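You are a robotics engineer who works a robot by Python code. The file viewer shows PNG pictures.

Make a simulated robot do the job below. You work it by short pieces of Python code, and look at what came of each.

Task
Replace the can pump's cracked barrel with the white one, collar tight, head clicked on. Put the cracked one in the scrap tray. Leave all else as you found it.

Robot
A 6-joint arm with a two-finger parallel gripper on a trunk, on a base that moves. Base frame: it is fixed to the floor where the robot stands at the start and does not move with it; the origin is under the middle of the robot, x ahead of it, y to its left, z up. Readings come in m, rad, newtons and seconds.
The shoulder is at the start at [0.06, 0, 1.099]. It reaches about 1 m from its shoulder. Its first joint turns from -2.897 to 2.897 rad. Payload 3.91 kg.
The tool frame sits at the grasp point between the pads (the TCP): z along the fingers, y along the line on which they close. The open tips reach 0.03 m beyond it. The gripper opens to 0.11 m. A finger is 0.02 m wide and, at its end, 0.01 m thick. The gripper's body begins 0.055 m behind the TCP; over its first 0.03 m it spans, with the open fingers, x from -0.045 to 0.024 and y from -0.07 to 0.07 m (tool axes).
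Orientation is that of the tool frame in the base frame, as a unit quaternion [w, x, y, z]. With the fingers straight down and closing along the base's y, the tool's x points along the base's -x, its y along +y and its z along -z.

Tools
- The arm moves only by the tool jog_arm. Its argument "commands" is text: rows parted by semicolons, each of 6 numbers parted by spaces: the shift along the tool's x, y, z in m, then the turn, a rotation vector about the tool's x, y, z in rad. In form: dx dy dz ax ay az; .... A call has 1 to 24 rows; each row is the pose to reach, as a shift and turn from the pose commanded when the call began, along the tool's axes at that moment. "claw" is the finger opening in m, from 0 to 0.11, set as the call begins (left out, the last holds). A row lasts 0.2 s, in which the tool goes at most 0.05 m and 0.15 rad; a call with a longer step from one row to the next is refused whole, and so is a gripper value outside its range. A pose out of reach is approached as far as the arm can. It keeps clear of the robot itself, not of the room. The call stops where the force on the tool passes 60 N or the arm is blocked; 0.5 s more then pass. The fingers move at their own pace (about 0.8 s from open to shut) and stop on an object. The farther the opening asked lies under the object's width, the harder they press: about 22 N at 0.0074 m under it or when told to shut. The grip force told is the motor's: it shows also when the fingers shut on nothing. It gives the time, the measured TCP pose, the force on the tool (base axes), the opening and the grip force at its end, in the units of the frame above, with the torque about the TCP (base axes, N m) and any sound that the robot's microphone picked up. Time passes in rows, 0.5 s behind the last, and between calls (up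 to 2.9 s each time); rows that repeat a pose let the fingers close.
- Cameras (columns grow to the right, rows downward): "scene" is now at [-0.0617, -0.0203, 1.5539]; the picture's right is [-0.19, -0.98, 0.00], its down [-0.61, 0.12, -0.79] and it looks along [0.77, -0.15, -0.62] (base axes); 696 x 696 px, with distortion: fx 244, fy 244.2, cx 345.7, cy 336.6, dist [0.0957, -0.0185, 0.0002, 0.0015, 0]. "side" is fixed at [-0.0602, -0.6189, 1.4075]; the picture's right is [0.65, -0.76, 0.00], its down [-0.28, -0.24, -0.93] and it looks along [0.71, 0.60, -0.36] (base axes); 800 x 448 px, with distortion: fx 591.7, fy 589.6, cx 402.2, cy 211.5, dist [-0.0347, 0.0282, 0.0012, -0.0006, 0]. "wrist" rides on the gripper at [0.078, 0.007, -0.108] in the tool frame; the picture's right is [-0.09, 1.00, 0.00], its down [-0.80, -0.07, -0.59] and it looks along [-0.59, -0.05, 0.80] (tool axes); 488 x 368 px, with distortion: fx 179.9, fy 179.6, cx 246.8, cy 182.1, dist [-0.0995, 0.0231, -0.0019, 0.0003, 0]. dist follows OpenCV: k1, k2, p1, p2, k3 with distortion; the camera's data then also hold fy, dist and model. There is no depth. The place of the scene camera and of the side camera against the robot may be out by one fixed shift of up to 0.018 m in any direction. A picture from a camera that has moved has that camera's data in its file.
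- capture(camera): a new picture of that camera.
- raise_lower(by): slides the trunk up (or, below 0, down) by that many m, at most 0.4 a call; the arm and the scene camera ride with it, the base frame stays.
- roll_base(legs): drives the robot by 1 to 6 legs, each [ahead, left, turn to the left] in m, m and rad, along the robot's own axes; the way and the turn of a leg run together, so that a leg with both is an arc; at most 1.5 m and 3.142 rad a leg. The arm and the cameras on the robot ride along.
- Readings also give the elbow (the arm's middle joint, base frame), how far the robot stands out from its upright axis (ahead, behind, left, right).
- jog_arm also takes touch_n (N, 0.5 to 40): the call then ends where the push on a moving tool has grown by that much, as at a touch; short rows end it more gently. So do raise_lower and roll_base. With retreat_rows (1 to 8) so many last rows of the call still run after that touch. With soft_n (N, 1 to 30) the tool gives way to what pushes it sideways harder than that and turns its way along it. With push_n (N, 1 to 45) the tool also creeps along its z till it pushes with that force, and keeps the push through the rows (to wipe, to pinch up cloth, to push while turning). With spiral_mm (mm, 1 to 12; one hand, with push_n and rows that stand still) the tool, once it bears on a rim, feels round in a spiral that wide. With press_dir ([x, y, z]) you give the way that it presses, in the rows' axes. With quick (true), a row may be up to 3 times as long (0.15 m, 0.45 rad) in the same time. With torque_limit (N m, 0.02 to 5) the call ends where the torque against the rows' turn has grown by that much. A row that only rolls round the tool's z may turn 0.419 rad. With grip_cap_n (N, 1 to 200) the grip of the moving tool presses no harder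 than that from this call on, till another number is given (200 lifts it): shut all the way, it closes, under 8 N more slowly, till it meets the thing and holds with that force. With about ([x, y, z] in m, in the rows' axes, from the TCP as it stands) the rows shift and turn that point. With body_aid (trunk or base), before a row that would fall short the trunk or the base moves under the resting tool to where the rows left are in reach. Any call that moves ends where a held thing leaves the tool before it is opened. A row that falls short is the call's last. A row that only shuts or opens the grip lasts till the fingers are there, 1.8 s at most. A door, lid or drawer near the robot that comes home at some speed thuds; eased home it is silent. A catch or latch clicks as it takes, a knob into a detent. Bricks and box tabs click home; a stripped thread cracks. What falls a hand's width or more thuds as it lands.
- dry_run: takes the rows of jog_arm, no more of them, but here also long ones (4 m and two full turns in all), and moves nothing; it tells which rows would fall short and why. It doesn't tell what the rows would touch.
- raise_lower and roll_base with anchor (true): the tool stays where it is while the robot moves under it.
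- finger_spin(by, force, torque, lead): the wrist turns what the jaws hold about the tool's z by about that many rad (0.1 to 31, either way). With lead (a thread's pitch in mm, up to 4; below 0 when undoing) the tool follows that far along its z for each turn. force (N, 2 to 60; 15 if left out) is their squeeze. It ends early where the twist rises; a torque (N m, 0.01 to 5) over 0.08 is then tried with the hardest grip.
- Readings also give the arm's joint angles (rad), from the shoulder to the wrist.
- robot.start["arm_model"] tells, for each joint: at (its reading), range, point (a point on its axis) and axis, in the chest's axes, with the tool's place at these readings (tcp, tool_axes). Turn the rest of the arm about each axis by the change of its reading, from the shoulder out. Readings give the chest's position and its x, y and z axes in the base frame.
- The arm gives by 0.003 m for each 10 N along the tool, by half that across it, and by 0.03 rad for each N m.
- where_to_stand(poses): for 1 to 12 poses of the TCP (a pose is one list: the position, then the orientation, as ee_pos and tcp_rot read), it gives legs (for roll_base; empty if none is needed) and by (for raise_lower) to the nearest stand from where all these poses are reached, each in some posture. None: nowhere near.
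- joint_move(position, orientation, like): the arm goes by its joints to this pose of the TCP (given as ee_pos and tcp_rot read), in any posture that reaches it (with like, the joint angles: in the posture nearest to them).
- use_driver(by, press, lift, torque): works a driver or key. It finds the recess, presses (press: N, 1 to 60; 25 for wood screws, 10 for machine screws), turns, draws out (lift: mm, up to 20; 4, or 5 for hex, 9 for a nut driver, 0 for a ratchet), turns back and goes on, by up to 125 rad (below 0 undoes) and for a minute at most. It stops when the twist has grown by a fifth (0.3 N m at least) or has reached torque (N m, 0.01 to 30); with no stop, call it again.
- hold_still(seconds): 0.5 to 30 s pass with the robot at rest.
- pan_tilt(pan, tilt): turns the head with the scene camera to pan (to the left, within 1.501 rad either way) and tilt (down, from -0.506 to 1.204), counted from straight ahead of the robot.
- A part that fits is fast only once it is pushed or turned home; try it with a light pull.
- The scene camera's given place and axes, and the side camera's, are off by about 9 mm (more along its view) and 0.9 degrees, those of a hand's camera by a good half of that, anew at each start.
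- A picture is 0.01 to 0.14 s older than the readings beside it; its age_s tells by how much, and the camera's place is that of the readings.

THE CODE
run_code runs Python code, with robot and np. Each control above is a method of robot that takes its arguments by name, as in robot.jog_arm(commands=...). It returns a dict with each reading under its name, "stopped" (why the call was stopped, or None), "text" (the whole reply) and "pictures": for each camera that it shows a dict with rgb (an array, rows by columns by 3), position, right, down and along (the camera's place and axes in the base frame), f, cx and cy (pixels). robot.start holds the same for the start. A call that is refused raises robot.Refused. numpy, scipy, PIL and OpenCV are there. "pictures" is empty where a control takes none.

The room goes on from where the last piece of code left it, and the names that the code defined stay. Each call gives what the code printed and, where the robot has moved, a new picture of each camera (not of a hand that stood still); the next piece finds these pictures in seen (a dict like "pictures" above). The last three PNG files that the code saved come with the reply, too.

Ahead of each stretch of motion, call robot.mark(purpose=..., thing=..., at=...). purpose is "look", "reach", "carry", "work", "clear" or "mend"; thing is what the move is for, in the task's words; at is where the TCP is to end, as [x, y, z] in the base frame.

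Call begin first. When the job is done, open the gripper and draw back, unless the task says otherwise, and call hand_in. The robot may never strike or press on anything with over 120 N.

Request:
begin()

```text
The code runs in /workdir/runs/start0.
clock: 0.0
ee_pos: [0.2826, 0.2427, 1.2908]
tcp_rot: [0.0, 0.0, 1.0, 0.0]
ft_force: [1.0, 0.4, -0.5]
moment: [0.01, 0.01, 0.01]
opening: 0.1099
gripper_force: 0.1
joint angles: [-1.025, 0.023, 0.0, 1.503, 0.0, 1.616, 1.025]
elbow: [0.0382, -0.0351, 1.5304]
trunk travel left (down, up): [-0.514, 0.026]
robot x, y, heading: [-0.0006, 0.0034, 0.004]
stands out: [0.332, 0.28, 0.321, 0.28]
chest position: [-0.0001, 0.0004, 1.0984]
chest axes: [[1.0, 0.0, 0.0001], [0.0, 1.0, -0.0005], [-0.0001, 0.0005, 1.0]]
head pan, tilt: [-0.192, 0.665]
at 0 s; pictures: scene, wrist, side
```

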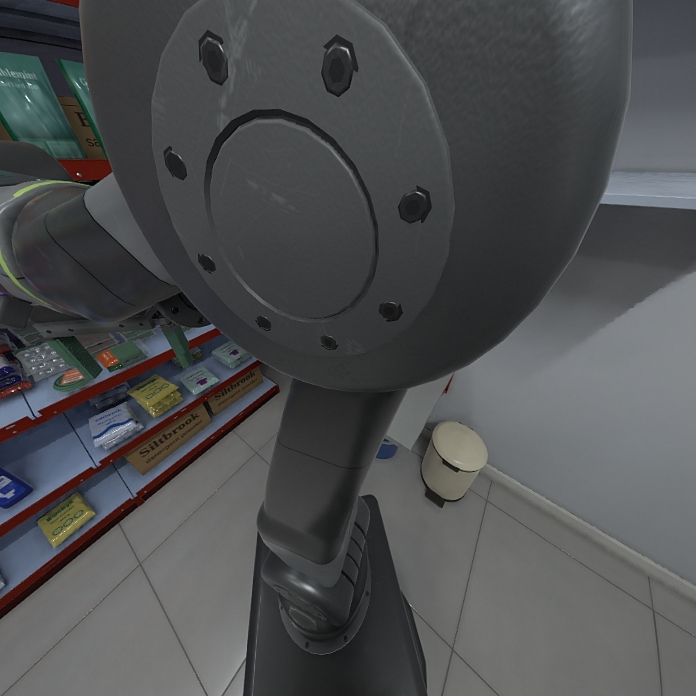

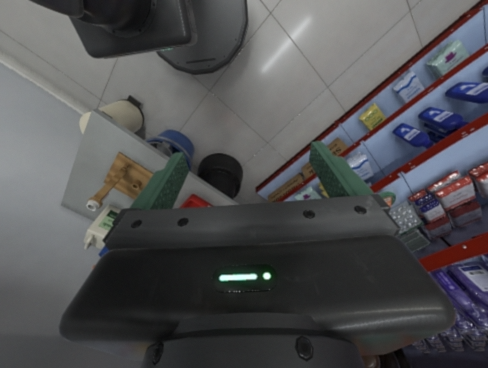

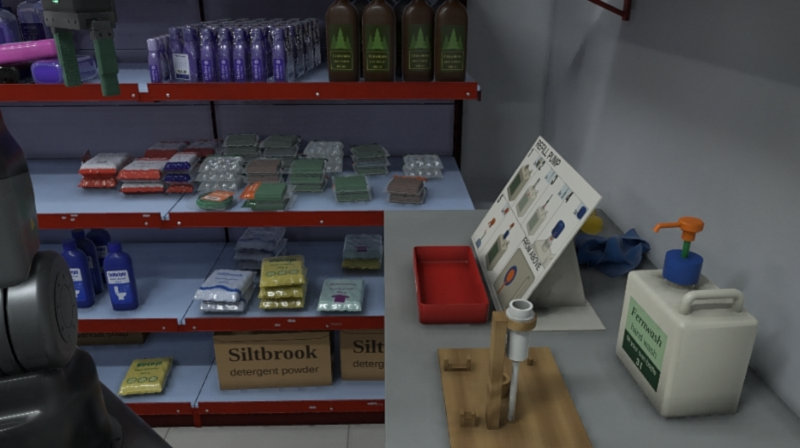

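```python
import json, cv2
from PIL import Image
s=robot.start
for k,v in s.items():
    if k!='pictures': print(k, v)
for c,p in s['pictures'].items():
    print(c,{k:(v if k!='rgb' else v.shape) for k,v in p.items()})
im=s['pictures']['side']['rgb']
Image.fromarray(im[110:448,380:800]).resize((1260,1014),Image.LANCZOS).save('a.png')
Image.fromarray(im[125:335,460:620]).resize((960,1260),Image.LANCZOS).save('b.png')
print([m for m in dir(robot) if not m.startswith('_')])
```

```text
stopped None
text clock: 0.0
ee_pos: [0.2826, 0.2427, 1.2908]
tcp_rot: [0.0, 0.0, 1.0, 0.0]
ft_force: [1.0, 0.4, -0.5]
moment: [0.01, 0.01, 0.01]
opening: 0.1099
gripper_force: 0.1
joint angles: [-1.025, 0.023, 0.0, 1.503, 0.0, 1.616, 1.025]
elbow: [0.0382, -0.0351, 1.5304]
trunk travel left (down, up): [-0.514, 0.026]
robot x, y, heading: [-0.0006, 0.0034, 0.004]
stands out: [0.332, 0.28, 0.321, 0.28]
chest position: [-0.0001, 0.0004, 1.0984]
chest axes: [[1.0, 0.0, 0.0001], [0.0, 1.0, -0.0005], [-0.0001, 0.0005, 1.0]]
head pan, tilt: [-0.192, 0.665]
clock 0.0
ee_pos [0.2826, 0.2427, 1.2908]
tcp_rot [0.0, 0.0, 1.0, 0.0]
ft_force [1.0, 0.4, -0.5]
moment [0.01, 0.01, 0.01]
opening 0.1099
gripper_force 0.1
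joint angles [-1.025, 0.023, 0.0, 1.503, 0.0, 1.616, 1.025]
elbow [0.0382, -0.0351, 1.5304]
trunk travel left (down, up) [-0.514, 0.026]
robot x, y, heading [-0.0006, 0.0034, 0.004]
stands out [0.332, 0.28, 0.321, 0.28]
chest position [-0.0001, 0.0004, 1.0984]
chest axes [[1.0, 0.0, 0.0001], [0.0, 1.0, -0.0005], [-0.0001, 0.0005, 1.0]]
head pan, tilt [-0.192, 0.665]
arm_model {'at': [-1.02468, 0.02356, 0.0, 1.5022, 0.0, 1.61583, 1.02381], 'range': [[-2.86234, 2.86234], [-1.46608, 2.05949], [0.0, 0.0], [0.03491, 2.6529], [-2.86234, 2.86234], [-2.00713, 2.00713], [-3.00197, 3.00197]], 'point': [[0.0601, -0.0004, -0.1799], [0.0601, -0.0005, 0.0001], [0.0617, 0.002, 0.1291], [0.0395, -0.0348, 0.4312], [0.1004, 0.0655, 0.3864], [0.2831, 0.2406, 0.3975], [0.283, 0.2407, 0.3275]], 'axis': [[-0.0001, 0.0005, -1.0], [-0.8545, 0.5194, 0.0003], [0.0, 0.0, 0.0], [-0.8545, 0.5194, 0.0003], [0.5189, 0.8536, 0.0454], [-0.8545, 0.5194, 0.0003], [-0.0001, 0.0005, -1.0]], 'slides': [False, False, False, False, False, False, False], 'tcp': [0.283, 0.2407, 0.1925], 'tool_axes': [[-1.0, -0.0008, 0.0001], [-0.0008, 1.0, 0.0005], [-0.0001, 0.0005, -1.0]]}
scene {'position': array([-0.0617, -0.0203,  1.5539]), 'right': array([-1.905e-01, -9.817e-01,  5.000e-04]), 'down': array([-0.6053,  0.1171, -0.7873]), 'along': array([ 0.7728, -0.1503, -0.6166]), 'f': 244.0, 'cx': 345.7, 'cy': 336.6, 'fy': 244.2, 'dist': array([ 0.0957, -0.0185,  0.0002,  0.0015,  0.    ]), 'model': 'radial', 'age_s': 0.116, 'rgb': (696, 696, 3)}
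wrist {'position': array([0.2037, 0.2479, 1.3998]), 'right': array([ 8.760e-02,  9.962e-01, -8.000e-04]), 'down': array([ 0.8004, -0.0698,  0.5954]), 'along': array([ 0.5931, -0.0528, -0.8034]), 'f': 179.9, 'cx': 246.8, 'cy': 182.1, 'fy': 179.6, 'dist': array([-0.0995,  0.0231, -0.0019,  0.0003,  0.    ]), 'model': 'radial', 'age_s': 0.121, 'rgb': (368, 488, 3)}
side {'position': array([-0.0602, -0.6189,  1.4075]), 'right': array([ 0.6483, -0.7614,  0.    ]), 'down': array([-0.2775, -0.2363, -0.9312]), 'along': array([ 0.709 ,  0.6037, -0.3645]), 'f': 591.7, 'cx': 402.2, 'cy': 211.5, 'fy': 589.6, 'dist': array([-0.0347,  0.0282,  0.0012, -0.0006,  0.    ]), 'model': 'radial', 'age_s': 0.107, 'rgb': (448, 800, 3)}
['Refused', 'start']
at 0 s; pictures: a.png, b.png
```

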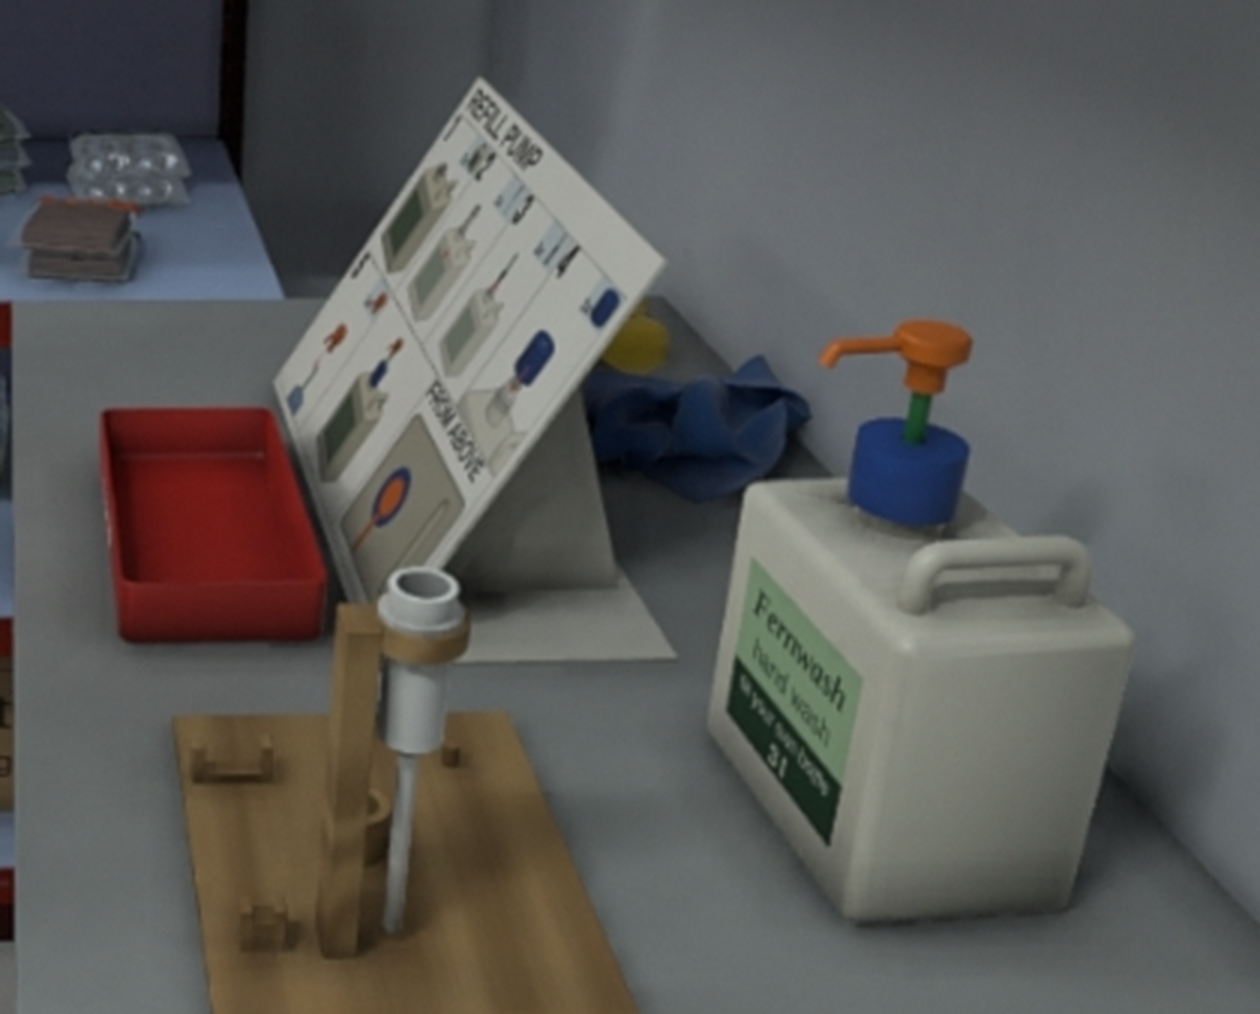

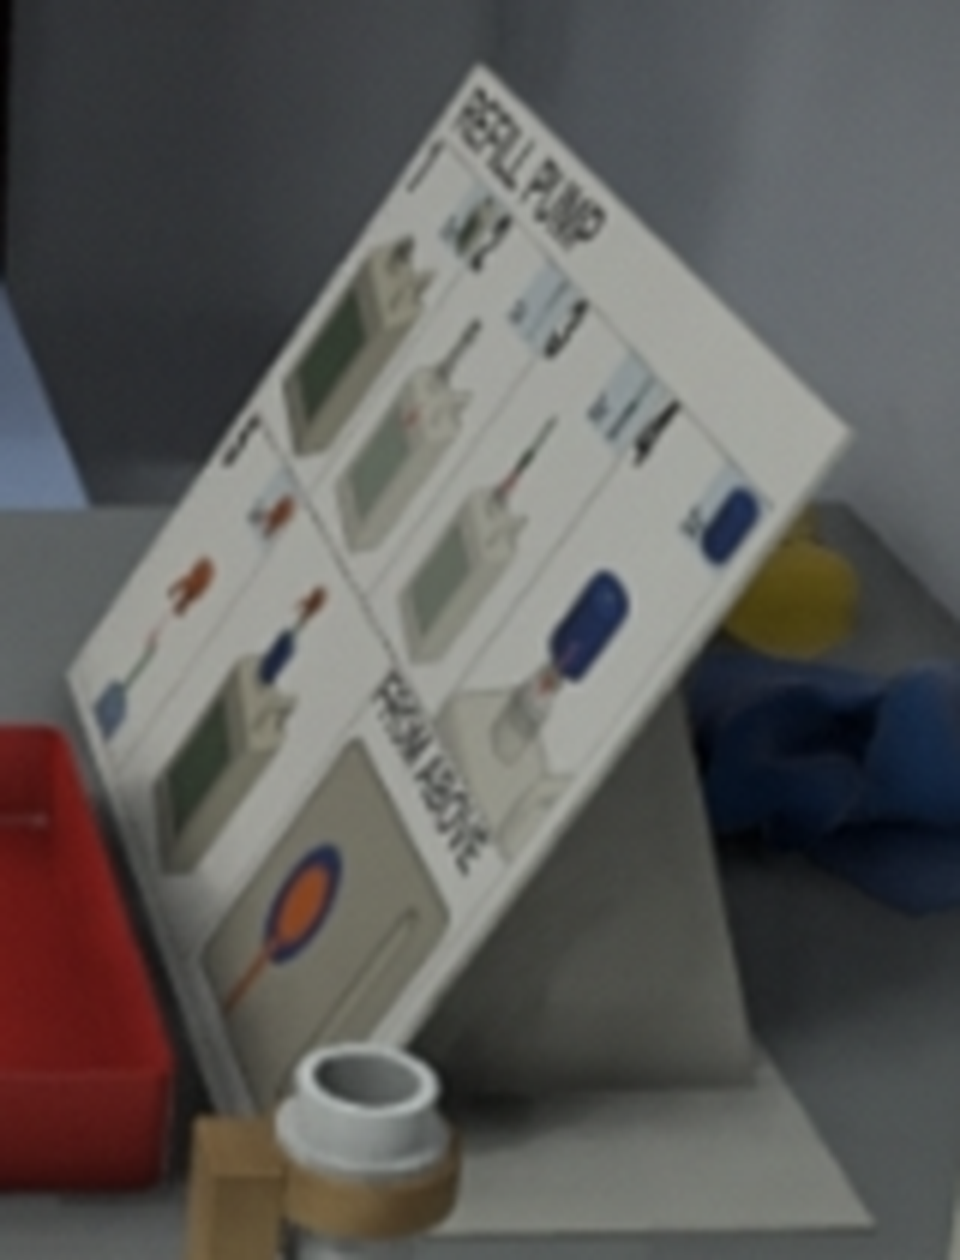

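```python
from scipy.spatial.transform import Rotation as Rot
def K(p): return np.array([[p['f'],0,p['cx']],[0,p['fy'],p['cy']],[0,0,1.]])
def Rc(p): return np.array([p['right'],p['down'],p['along']]).T
def ray(p,uv):
    n=cv2.undistortPointsIter(np.array([[uv]],float),K(p),np.array(p['dist'],float),None,None,(3,100,1e-9))[0,0]
    d=Rc(p)@np.array([n[0],n[1],1]); return np.array(p['position']),d/np.linalg.norm(d)
def proj(p,X):
    X=np.atleast_2d(np.array(X,float)); c=(X-np.array(p['position']))@Rc(p)
    return cv2.projectPoints(c,np.zeros(3),np.zeros(3),K(p),np.array(p['dist'],float))[0][:,0]
def onz(p,uv,z):
    o,d=ray(p,uv); return o+d*(z-o[2])/d[2]
def tri(*obs):
    A=np.zeros((3,3));b=np.zeros(3);rs=[]
    for p,uv in obs:
        o,d=ray(p,uv);M=np.eye(3)-np.outer(d,d);A+=M;b+=M@o;rs.append((o,M))
    X=np.linalg.solve(A,b); return X,[round(float(np.linalg.norm(M@(X-o))),4) for o,M in rs]
def crop(p,x0,y0,x1,y1,k,name,grid=None,gain=1.0):
    im=p['rgb'] if isinstance(p,dict) else p
    c=np.clip(im[y0:y1,x0:x1].astype(float)*gain,0,255).astype(np.uint8)
    c=cv2.resize(c,None,fx=k,fy=k,interpolation=cv2.INTER_CUBIC)
    if grid:
        for x in range((x0//grid+1)*grid,x1,grid):
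            X=int((x-x0+.5)*k);cv2.line(c,(X,0),(X,10),(255,255,0),1);cv2.putText(c,str(x),(X-12,22),0,0.4,(255,255,0),1)
        for y in range((y0//grid+1)*grid,y1,grid):
            Y=int((y-y0+.5)*k);cv2.line(c,(0,Y),(10,Y),(255,255,0),1);cv2.putText(c,str(y),(12,Y+4),0,0.4,(255,255,0),1)
    Image.fromarray(c).save(name)
np.set_printoptions(precision=4,suppress=True)
P0=s['pictures']
r=robot.capture(camera='side'); print(r.keys())
def avgcap(cam,n=6):
    ps=[robot.capture(camera=cam)['pictures'][cam] for i in range(n)]
    p=dict(ps[-1]); p['rgb']=np.mean([q['rgb'].astype(float) for q in ps],0).round().astype(np.uint8); return p
print(r['text'])
print(np.abs(r['pictures']['side']['rgb'].astype(int)-P0['side']['rgb']).mean())
crop(P0['wrist'],50,90,250,270,6,'a.png',20)
crop(P0['side'],430,270,600,448,6,'b.png',20,1.4)
crop(P0['side'],610,200,770,430,5,'c.png',20,1.4)
```

```text
dict_keys(['stopped', 'text', 'taken', 'pictures'])
taken
0.8087016369047619
at 0 s; pictures: a.png, b.png, c.png
```

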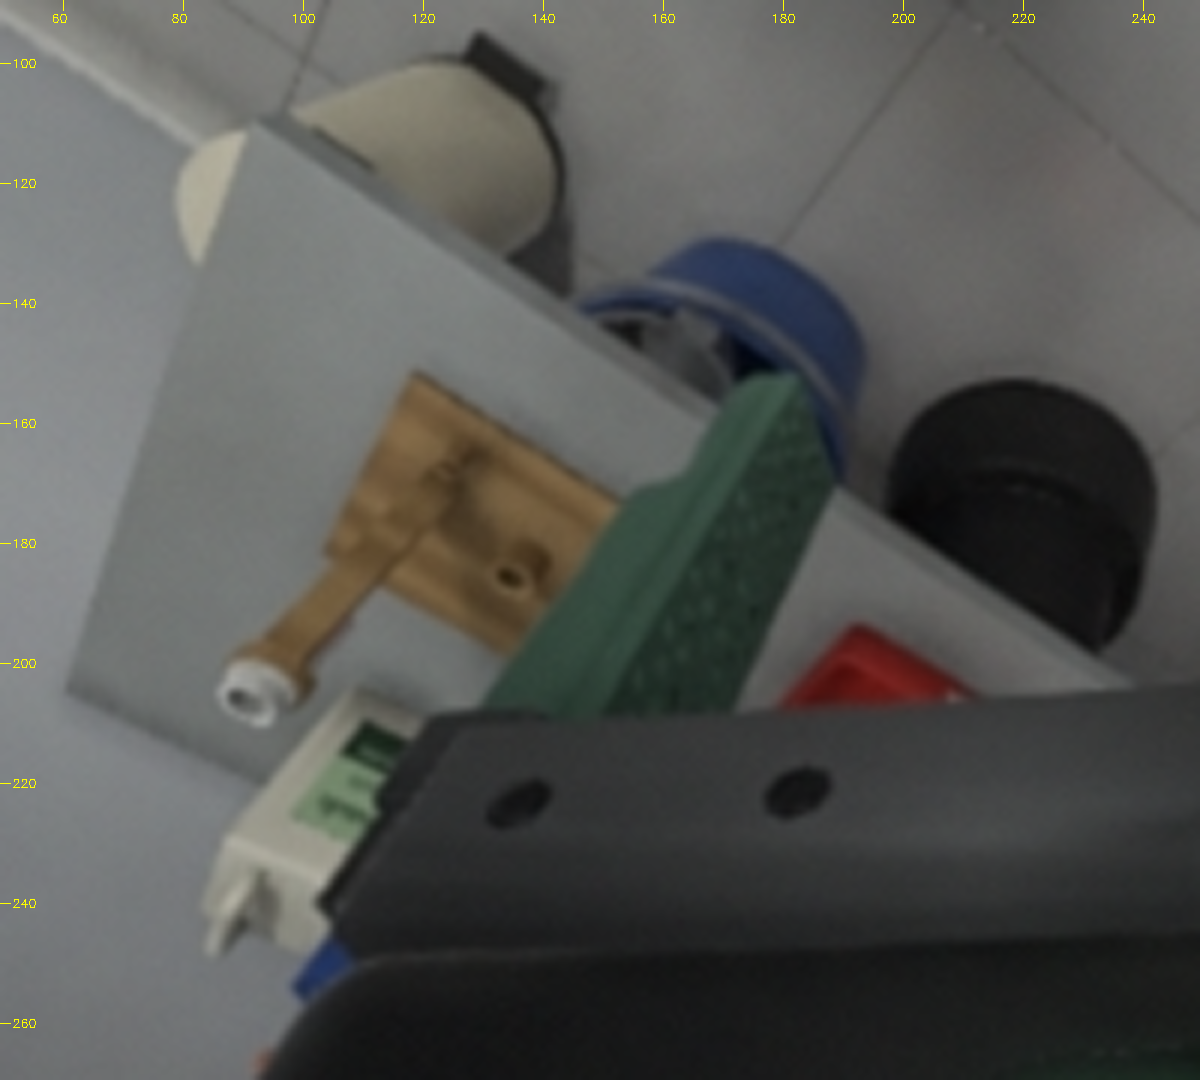

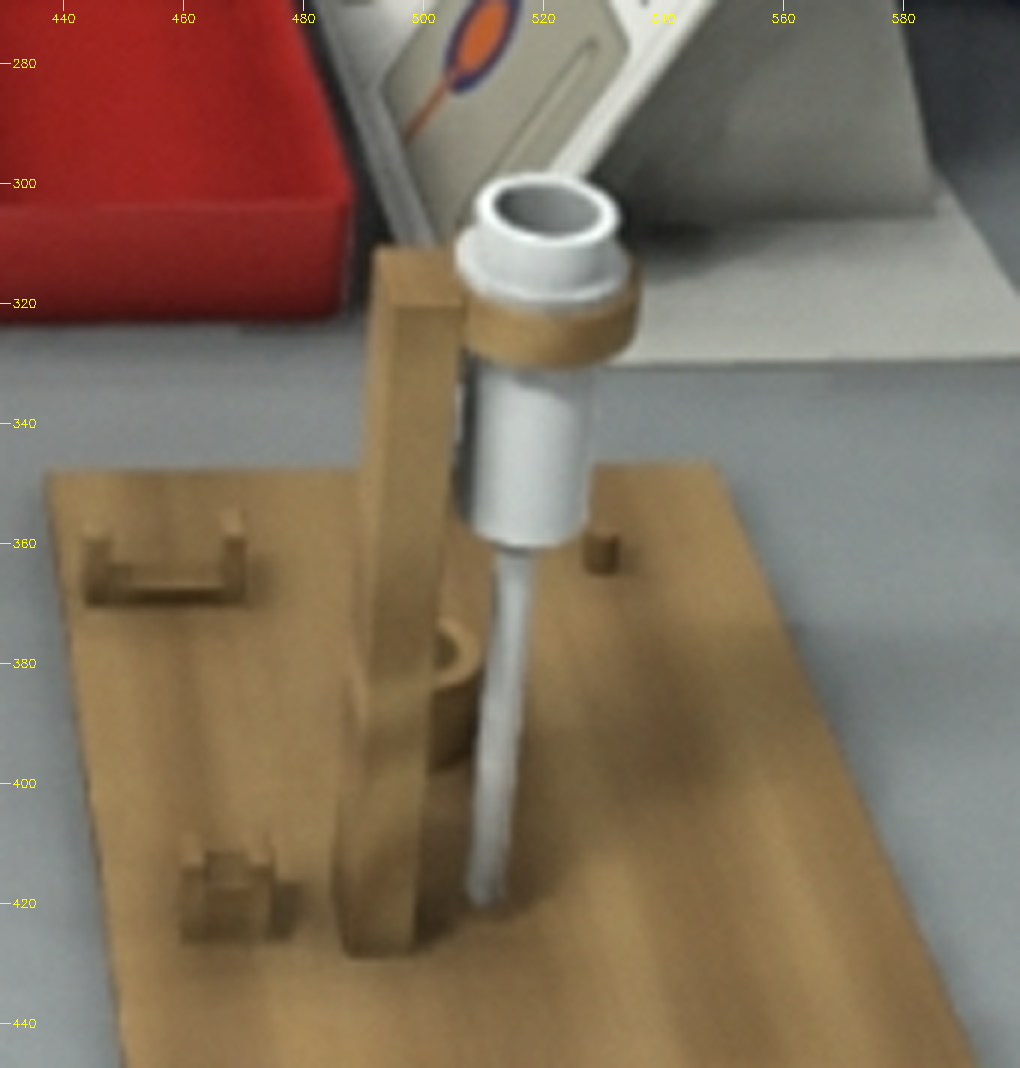

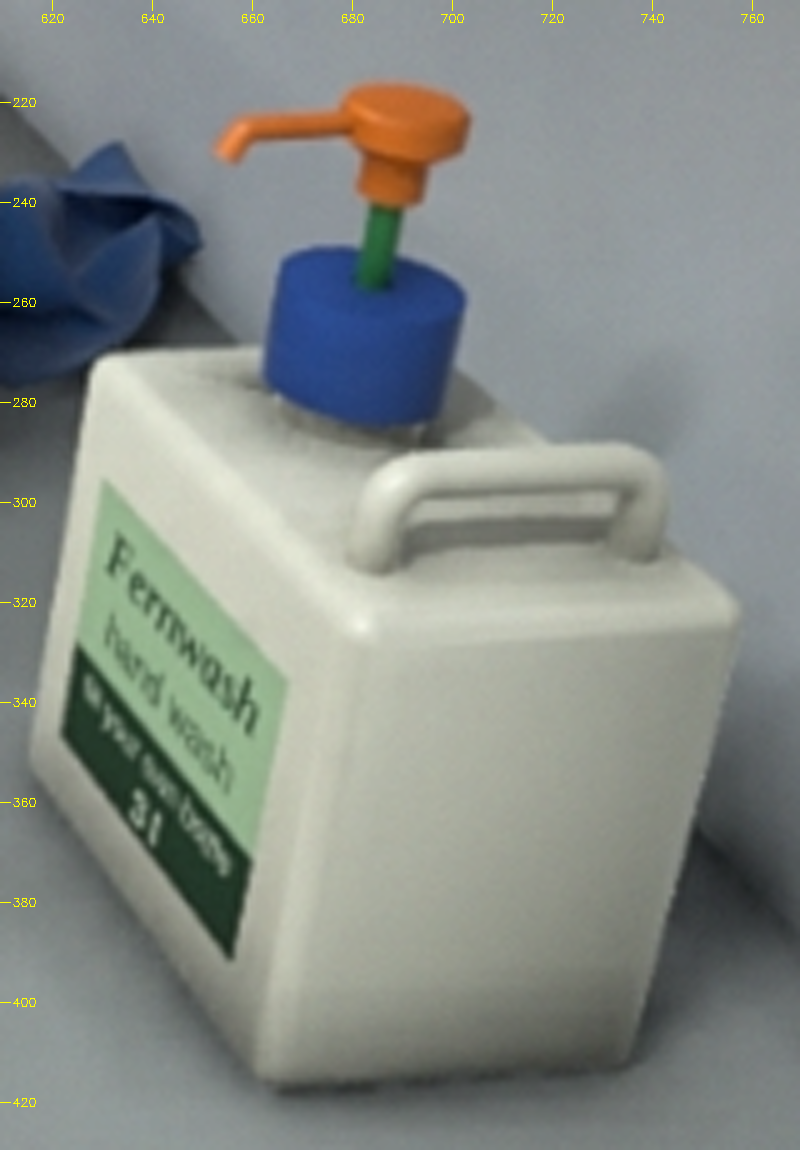

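```python
W=P0['wrist'];S=P0['side'];C=P0['scene']
print('barrel top',tri((W,(89.5,205.5)),(S,(520.5,304.5))))
print('tray corner',tri((W,(192.5,194.5)),(S,(421,322))))
print('can corner bottom',tri((W,(108,204.5)),(S,(662,417))))
print('can corner top',tri((W,(88,229.5)),(S,(681.5,325))))
print('cup',tri((W,(134.5,185.5)),(S,(500.5,378.5))))
print('table corner',tri((W,(91,109.5)),(C,(411,448))))
for z in (0.85,0.88,0.9,0.92):
    print(z,[onz(W,uv,z)[:2] for uv in [(91,109.5),(60.5,204.5),(235,204)]],[onz(S,uv,z)[:2] for uv in [(384.5,211),(385,440),(603,209),(790,432)]])
crop(C,340,340,520,520,6,'a.png',20)
```

```text
barrel top (array([ 0.5475, -0.3004,  1.0112]), [0.0045, 0.0045])
tray corner (array([ 0.6836, -0.0306,  0.8143]), [0.0011, 0.0011])
can corner bottom (array([ 0.7107, -0.4616,  0.8154]), [0.0007, 0.0007])
can corner top (array([ 0.7152, -0.4608,  0.9666]), [0.0023, 0.0023])
cup (array([ 0.5989, -0.2508,  0.841 ]), [0.0039, 0.0039])
table corner (array([ 0.2953, -0.2988,  0.7941]), [0.0003, 0.0003])
0.85 [array([ 0.287 , -0.2486]), array([ 0.6666, -0.6695]), array([0.7194, 0.1524])] [array([0.9972, 0.3417]), array([ 0.3866, -0.2092]), array([ 1.3802, -0.0849]), array([ 0.7451, -0.6111])]
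0.88 [array([ 0.2825, -0.2215]), array([ 0.6413, -0.6194]), array([0.6912, 0.1577])] [array([0.9403, 0.29  ]), array([ 0.3625, -0.2312]), array([ 1.3027, -0.1136]), array([ 0.7018, -0.6116])]
0.9 [array([ 0.2795, -0.2034]), array([ 0.6245, -0.586 ]), array([0.6725, 0.1611])] [array([0.9024, 0.2555]), array([ 0.3465, -0.2459]), array([ 1.251 , -0.1328]), array([ 0.6729, -0.6118])]
0.92 [array([ 0.2764, -0.1854]), array([ 0.6076, -0.5527]), array([0.6537, 0.1646])] [array([0.8644, 0.2211]), array([ 0.3305, -0.2606]), array([ 1.1993, -0.1519]), array([ 0.644 , -0.6121])]
at 0 s; pictures: a.png
```

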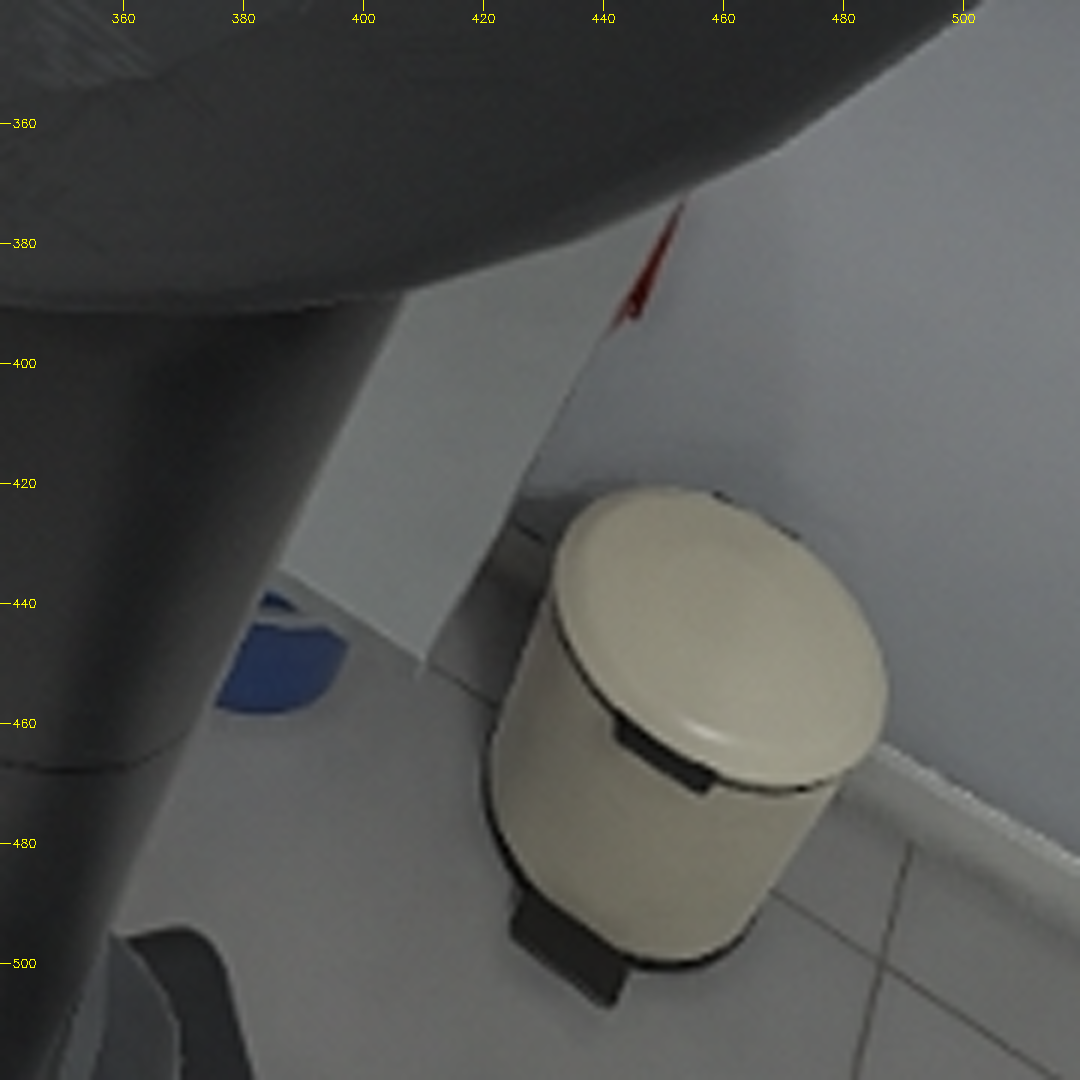

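```python
S=avgcap('side',10)
zt=0.805
a=onz(S,(384.5,211),zt);b=onz(S,(385,440),zt)
U=(a-b)/np.linalg.norm(a-b); V=np.array([U[1],-U[0],0]); print(U,V,np.arctan2(V[1],V[0]))
uv=lambda X: np.array([X@U,X@V,X[2]])
print('edge',uv(a),uv(b),uv(onz(W,(91,109.5),zt)),uv(onz(W,(235,204),zt)))
print('wall',uv(onz(W,(60.5,204.5),zt)),uv(onz(S,(603,209),zt)),uv(onz(S,(790,432),zt)))
print('blue bucket base',[uv(onz(W,p,0)) for p in [(170,129),(180,132),(190,140)]])
print('black bucket base',[uv(onz(W,p,0)) for p in [(218,152.5),(230,155),(240,164)]])
print('bin pedal',[uv(onz(W,p,0)) for p in [(129,95),(140,103)]])
print('tray',[uv(onz(S,p,zt)) for p in [(421,322),(486,322)]],[uv(onz(S,p,zt+.035)) for p in [(414,246),(471,246),(488,302),(419,304)]])
print('can base',[uv(onz(S,p,zt)) for p in [(615,355),(662,418),(737,413)]])
print('board',[uv(onz(S,p,zt+.01)) for p in [(437.5,348),(548.5,347)]],[uv(onz(W,p,zt+.01)) for p in [(118.5,151.5),(103.5,182)]])
# wall shelf
for p in [(612,171),(696,175),(603,203),(696,208)]:
    o,d=ray(C,p); print(p,[uv(o+d*(v-o@V)/(d@V)) for v in (0.75,0.85,1.02)])
for p in [(628,20),(590,0),(632,0)]:
    o,d=ray(S,p); print(p,[uv(o+d*(v-o@V)/(d@V)) for v in (0.9,1.02)])
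src=np.float32([[539.5,135.5],[601.5,196.5],[506,328],[471,237.5]])
H=cv2.getPerspectiveTransform(src,np.float32([[0,0],[1200,0],[1200,900],[0,900]]))
Image.fromarray(np.clip(cv2.warpPerspective(S['rgb'],H,(1200,900),flags=cv2.INTER_CUBIC)*1.6,0,255).astype(np.uint8)).save('a.png')
crop(W,0,0,300,120,4,'b.png',20,1.5)
```

```text
[0.7425 0.6698 0.    ] [ 0.6698 -0.7425  0.    ] -0.8368170574649432
edge [1.0846 0.4139 0.805 ] [0.1959 0.4139 0.805 ] [0.0245 0.4116 0.805 ] [0.6624 0.4027 0.805 ]
wall [0.0243 1.0247 0.805 ] [1.0832 1.0334 0.805 ] [0.1926 0.9959 0.805 ]
blue bucket base [array([0.201, 0.745, 0.   ]), array([0.2766, 0.7117, 0.    ]), array([0.377 , 0.7156, 0.    ])]
black bucket base [array([0.6225, 0.6489, 0.    ]), array([0.7147, 0.5969, 0.    ]), array([0.8395, 0.6057, 0.    ])]
bin pedal [array([-0.1712,  0.7205, -0.    ]), array([-0.0802,  0.7188,  0.    ])]
tray [array([0.5036, 0.4824, 0.805 ]), array([0.4999, 0.6053, 0.805 ])] [array([0.7719, 0.4815, 0.84  ]), array([0.7681, 0.612 , 0.84  ]), array([0.5142, 0.6095, 0.84  ]), array([0.5108, 0.4786, 0.84  ])]
can base [array([0.3866, 0.8116, 0.805 ]), array([0.2274, 0.8241, 0.805 ]), array([0.2343, 0.9418, 0.805 ])]
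board [array([0.4031, 0.505 , 0.815 ]), array([0.3999, 0.6978, 0.815 ])] [array([0.1609, 0.4951, 0.815 ]), array([0.1603, 0.6918, 0.815 ])]
(612, 171) [array([-0.1051,  0.75  ,  1.4879]), array([-0.1109,  0.85  ,  1.4794]), array([-0.1209,  1.02  ,  1.4649])]
(696, 175) [array([-0.2107,  0.75  ,  1.4846]), array([-0.2302,  0.85  ,  1.4757]), array([-0.2633,  1.02  ,  1.4605])]
(603, 203) [array([-0.1192,  0.75  ,  1.4363]), array([-0.1269,  0.85  ,  1.4211]), array([-0.14  ,  1.02  ,  1.3953])]
(696, 208) [array([-0.2383,  0.75  ,  1.4375]), array([-0.2614,  0.85  ,  1.4225]), array([-0.3005,  1.02  ,  1.397 ])]
(628, 20) [array([0.7451, 0.9   , 1.3389]), array([1.0457, 1.02  , 1.3217])]
(590, 0) [array([0.9865, 0.9   , 1.3697]), array([1.3474, 1.02  , 1.3602])]
(632, 0) [array([0.7379, 0.9   , 1.3766]), array([1.0367, 1.02  , 1.3689])]
at 0 s; pictures: a.png, b.png
```

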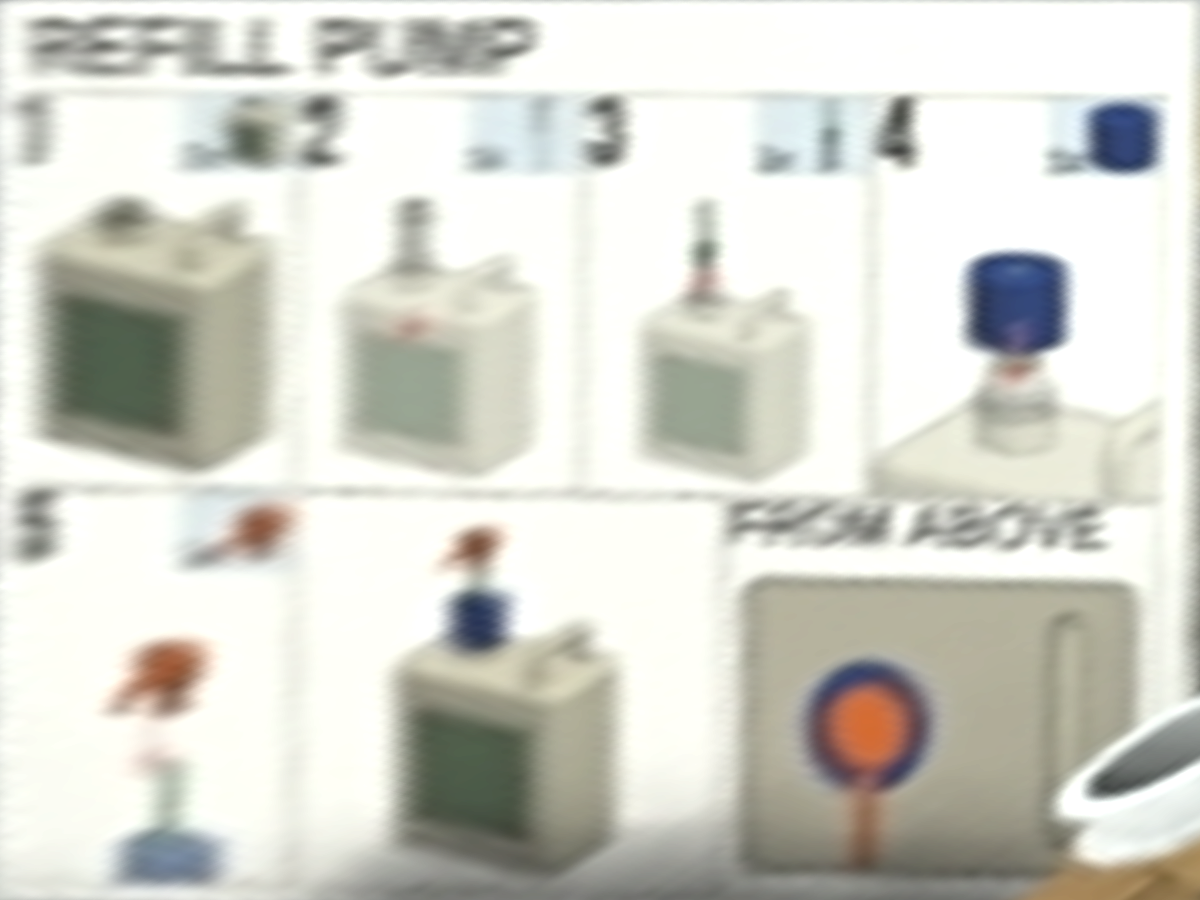

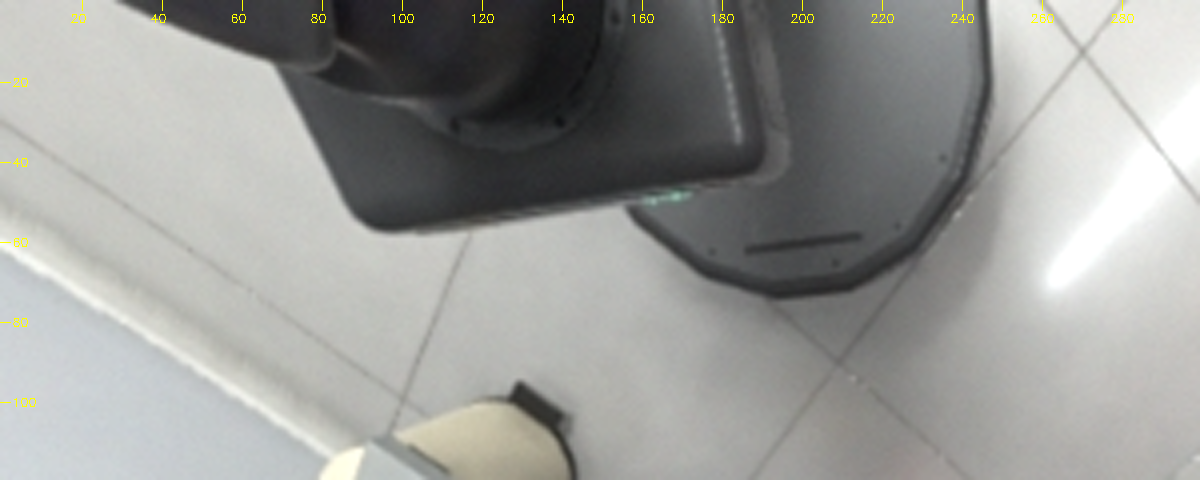

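```python
print('chest corners',[onz(W,p,0.918) for p in [(90,57),(190,41)]])
robot.mark(purpose='look',thing='can pump and work table',at=[0.2826,0.2427,1.2908])
r=robot.pan_tilt(pan=-0.95,tilt=0.5); print(r['text'])
C=avgcap('scene'); print({k:v for k,v in C.items() if k!='rgb'})
crop(C,120,150,420,480,4,'a.png',20,1.3)
```

```text
chest corners [array([ 0.1635, -0.1193,  0.918 ]), array([0.1645, 0.1256, 0.918 ])]
clock: 1.5
ee_pos: [0.2826, 0.2426, 1.2908]
tcp_rot: [0.0, 0.0, 1.0, 0.0]
ft_force: [0.1, 1.0, -0.1]
moment: [0.02, 0.0, -0.02]
opening: 0.1099
gripper_force: 0.0
joint angles: [-1.025, 0.023, 0.0, 1.503, 0.0, 1.616, 1.025]
elbow: [0.0382, -0.0351, 1.5304]
trunk travel left (down, up): [-0.514, 0.026]
robot x, y, heading: [-0.0006, 0.0034, 0.004]
stands out: [0.332, 0.28, 0.321, 0.28]
chest position: [-0.0001, 0.0004, 1.0984]
chest axes: [[1.0, 0.0, 0.0001], [0.0, 1.0, -0.0005], [-0.0001, 0.0005, 1.0]]
head pan, tilt: [-0.948, 0.499]
{'position': array([-0.1014, -0.0952,  1.5729]), 'right': array([-0.8126, -0.5829,  0.0002]), 'down': array([-0.2788,  0.3885, -0.8783]), 'along': array([ 0.5118, -0.7137, -0.4782]), 'f': 244.0, 'cx': 345.7, 'cy': 336.6, 'fy': 244.2, 'dist': array([ 0.0957, -0.0185,  0.0002,  0.0015,  0.    ]), 'model': 'radial', 'age_s': 0.123}
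at 2 s; pictures: scene, wrist, side, a.png
```

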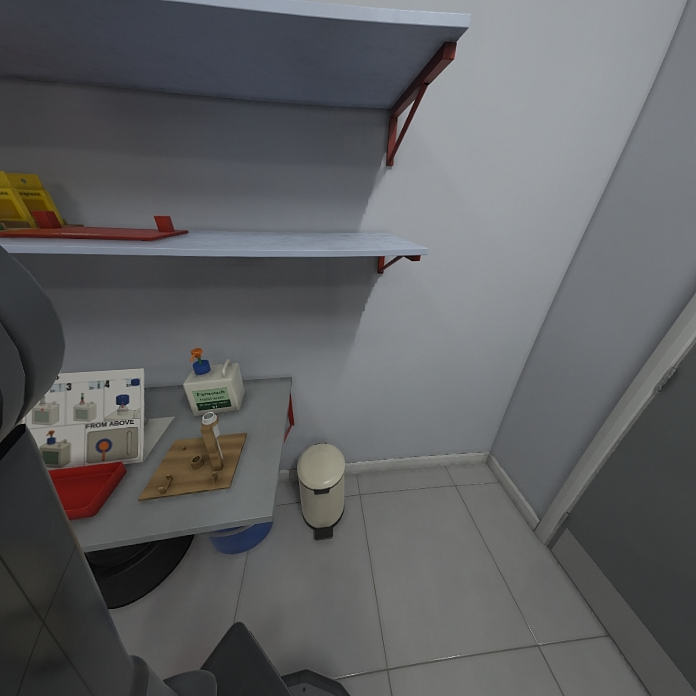

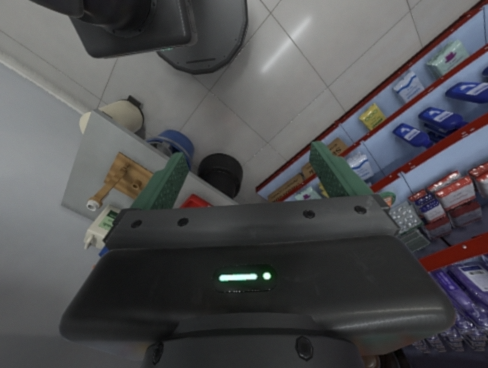

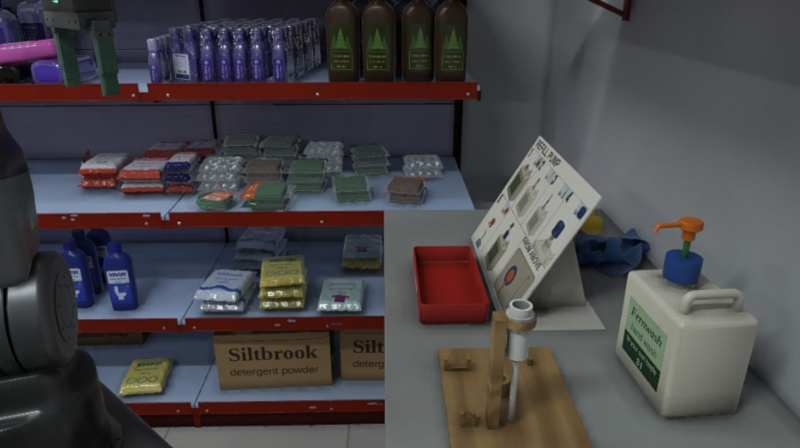

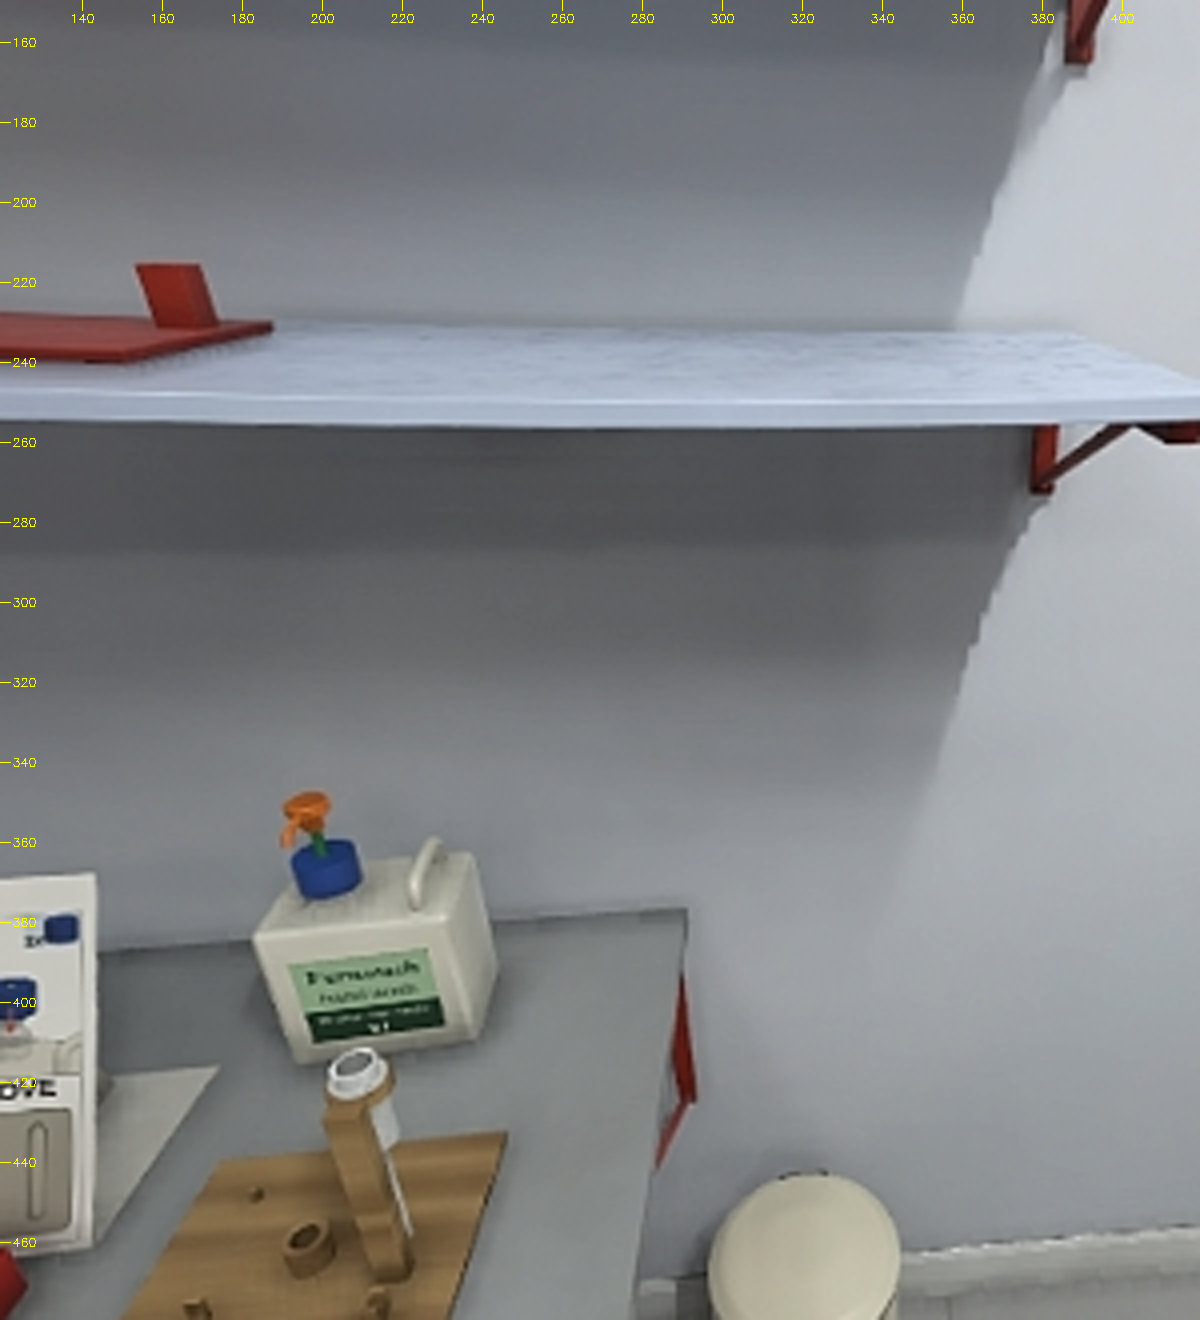

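```python
def onplane(p,px,n,c):
    o,d=ray(p,px); return o+d*(c-o@n)/(d@n)
C1=C
print('table corners scene',[uv(onz(C,p,zt)) for p in [(291,377),(272.5,516),(150,386.5),(90,545)]])
print('tri corners',[ (uv(t[0]),t[1]) for t in [tri((C,(291,377)),(W,(60.5,204.5))),tri((C,(272.5,516)),(W,(91,109.5)))]])
for vw in (1.0,1.02):
    b=onplane(C,(388,232.5),V,vw); print('back corner',uv(b), 'front',uv(onplane(C,(428,249),U,b@U)),uv(onz(C,(428,249),b[2])), uv(onplane(C,(428,254),U,b@U)))
    print(' back edge',uv(onplane(C,(200,230),V,vw)),'bracket',uv(onplane(C,(380,272.5),V,vw-.02)))
for n,o in dict(head=[(C,(196.3,350)),(S,(690.5,220.5))],collartop=[(C,(199.8,362.5)),(S,(684,256.5))],barrel=[(C,(208.5,415)),(S,(520.5,304.5)),(W,(89.5,205.5))],cup=[(C,(196,458.5)),(S,(500.5,378.5)),(W,(134.5,185.5))],peg=[(C,(183,446.5)),(S,(529.8,357.5))],boardc=[(C,(174,439.5)),(S,(548.5,347))],spout=[(C,(191,360.5)),(S,(655,231))],canb=[(C,(238.5,409)),(S,(662,418))],cardfoot=[(C,(174.5,416)),(S,(605.5,329))],cardtop=[(C,(143.5,368)),(S,(601.5,196.5))]).items():
    X,e=tri(*o); print(n,X,uv(X),e)
crop(C,360,215,450,285,10,'a.png',10,1.3)
crop(C,20,335,260,525,5,'b.png',20,1.3)
```

```text
table corners scene [array([0.0239, 1.0136, 0.805 ]), array([0.0186, 0.4042, 0.805 ]), array([0.6561, 1.0267, 0.805 ]), array([0.4517, 0.4071, 0.805 ])]
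tri corners [(array([0.0252, 1.0161, 0.8066]), [0.003, 0.003]), (array([0.0213, 0.4115, 0.799 ]), [0.0039, 0.0039])]
back corner [-0.4129  1.      1.468 ] front [-0.4129  0.6208  1.4682] [-0.4135  0.6222  1.468 ] [-0.4129  0.6159  1.4574]
 back edge [0.256  1.     1.4762] bracket [-0.3884  0.98    1.3243]
back corner [-0.4184  1.02    1.4659] front [-0.4184  0.6332  1.4661] [-0.4191  0.6346  1.4659] [-0.4184  0.6282  1.4551]
 back edge [0.264  1.02   1.4742] bracket [-0.3935  1.      1.3192]
head [ 0.8251 -0.4226  1.0784] [0.3296 0.8664 1.0784] [0.0015, 0.0015]
collartop [ 0.8314 -0.4221  1.0181] [0.3346 0.8703 1.0181] [0.0004, 0.0004]
barrel [ 0.5474 -0.3007  1.0113] [0.2051 0.59   1.0113] [0.0005, 0.0045, 0.0046]
cup [ 0.5988 -0.2496  0.8405] [0.2774 0.5864 0.8405] [0.0022, 0.0047, 0.0034]
peg [ 0.6955 -0.2493  0.8273] [0.3494 0.651  0.8273] [0.0027, 0.0027]
boardc [ 0.7672 -0.2483  0.8113] [0.4033 0.6983 0.8113] [0.0014, 0.0014]
spout [ 0.7933 -0.3847  1.0628] [0.3314 0.817  1.0628] [0.0, 0.0]
canb [ 0.7126 -0.4609  0.81  ] [0.2204 0.8195 0.81  ] [0.0011, 0.0011]
cardfoot [ 0.8892 -0.3004  0.8091] [0.459  0.8187 0.8091] [0.0021, 0.0021]
cardtop [ 0.8589 -0.2723  1.0716] [0.4554 0.7776 1.0716] [0.0012, 0.0012]
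at 2 s; pictures: a.png, b.png
```

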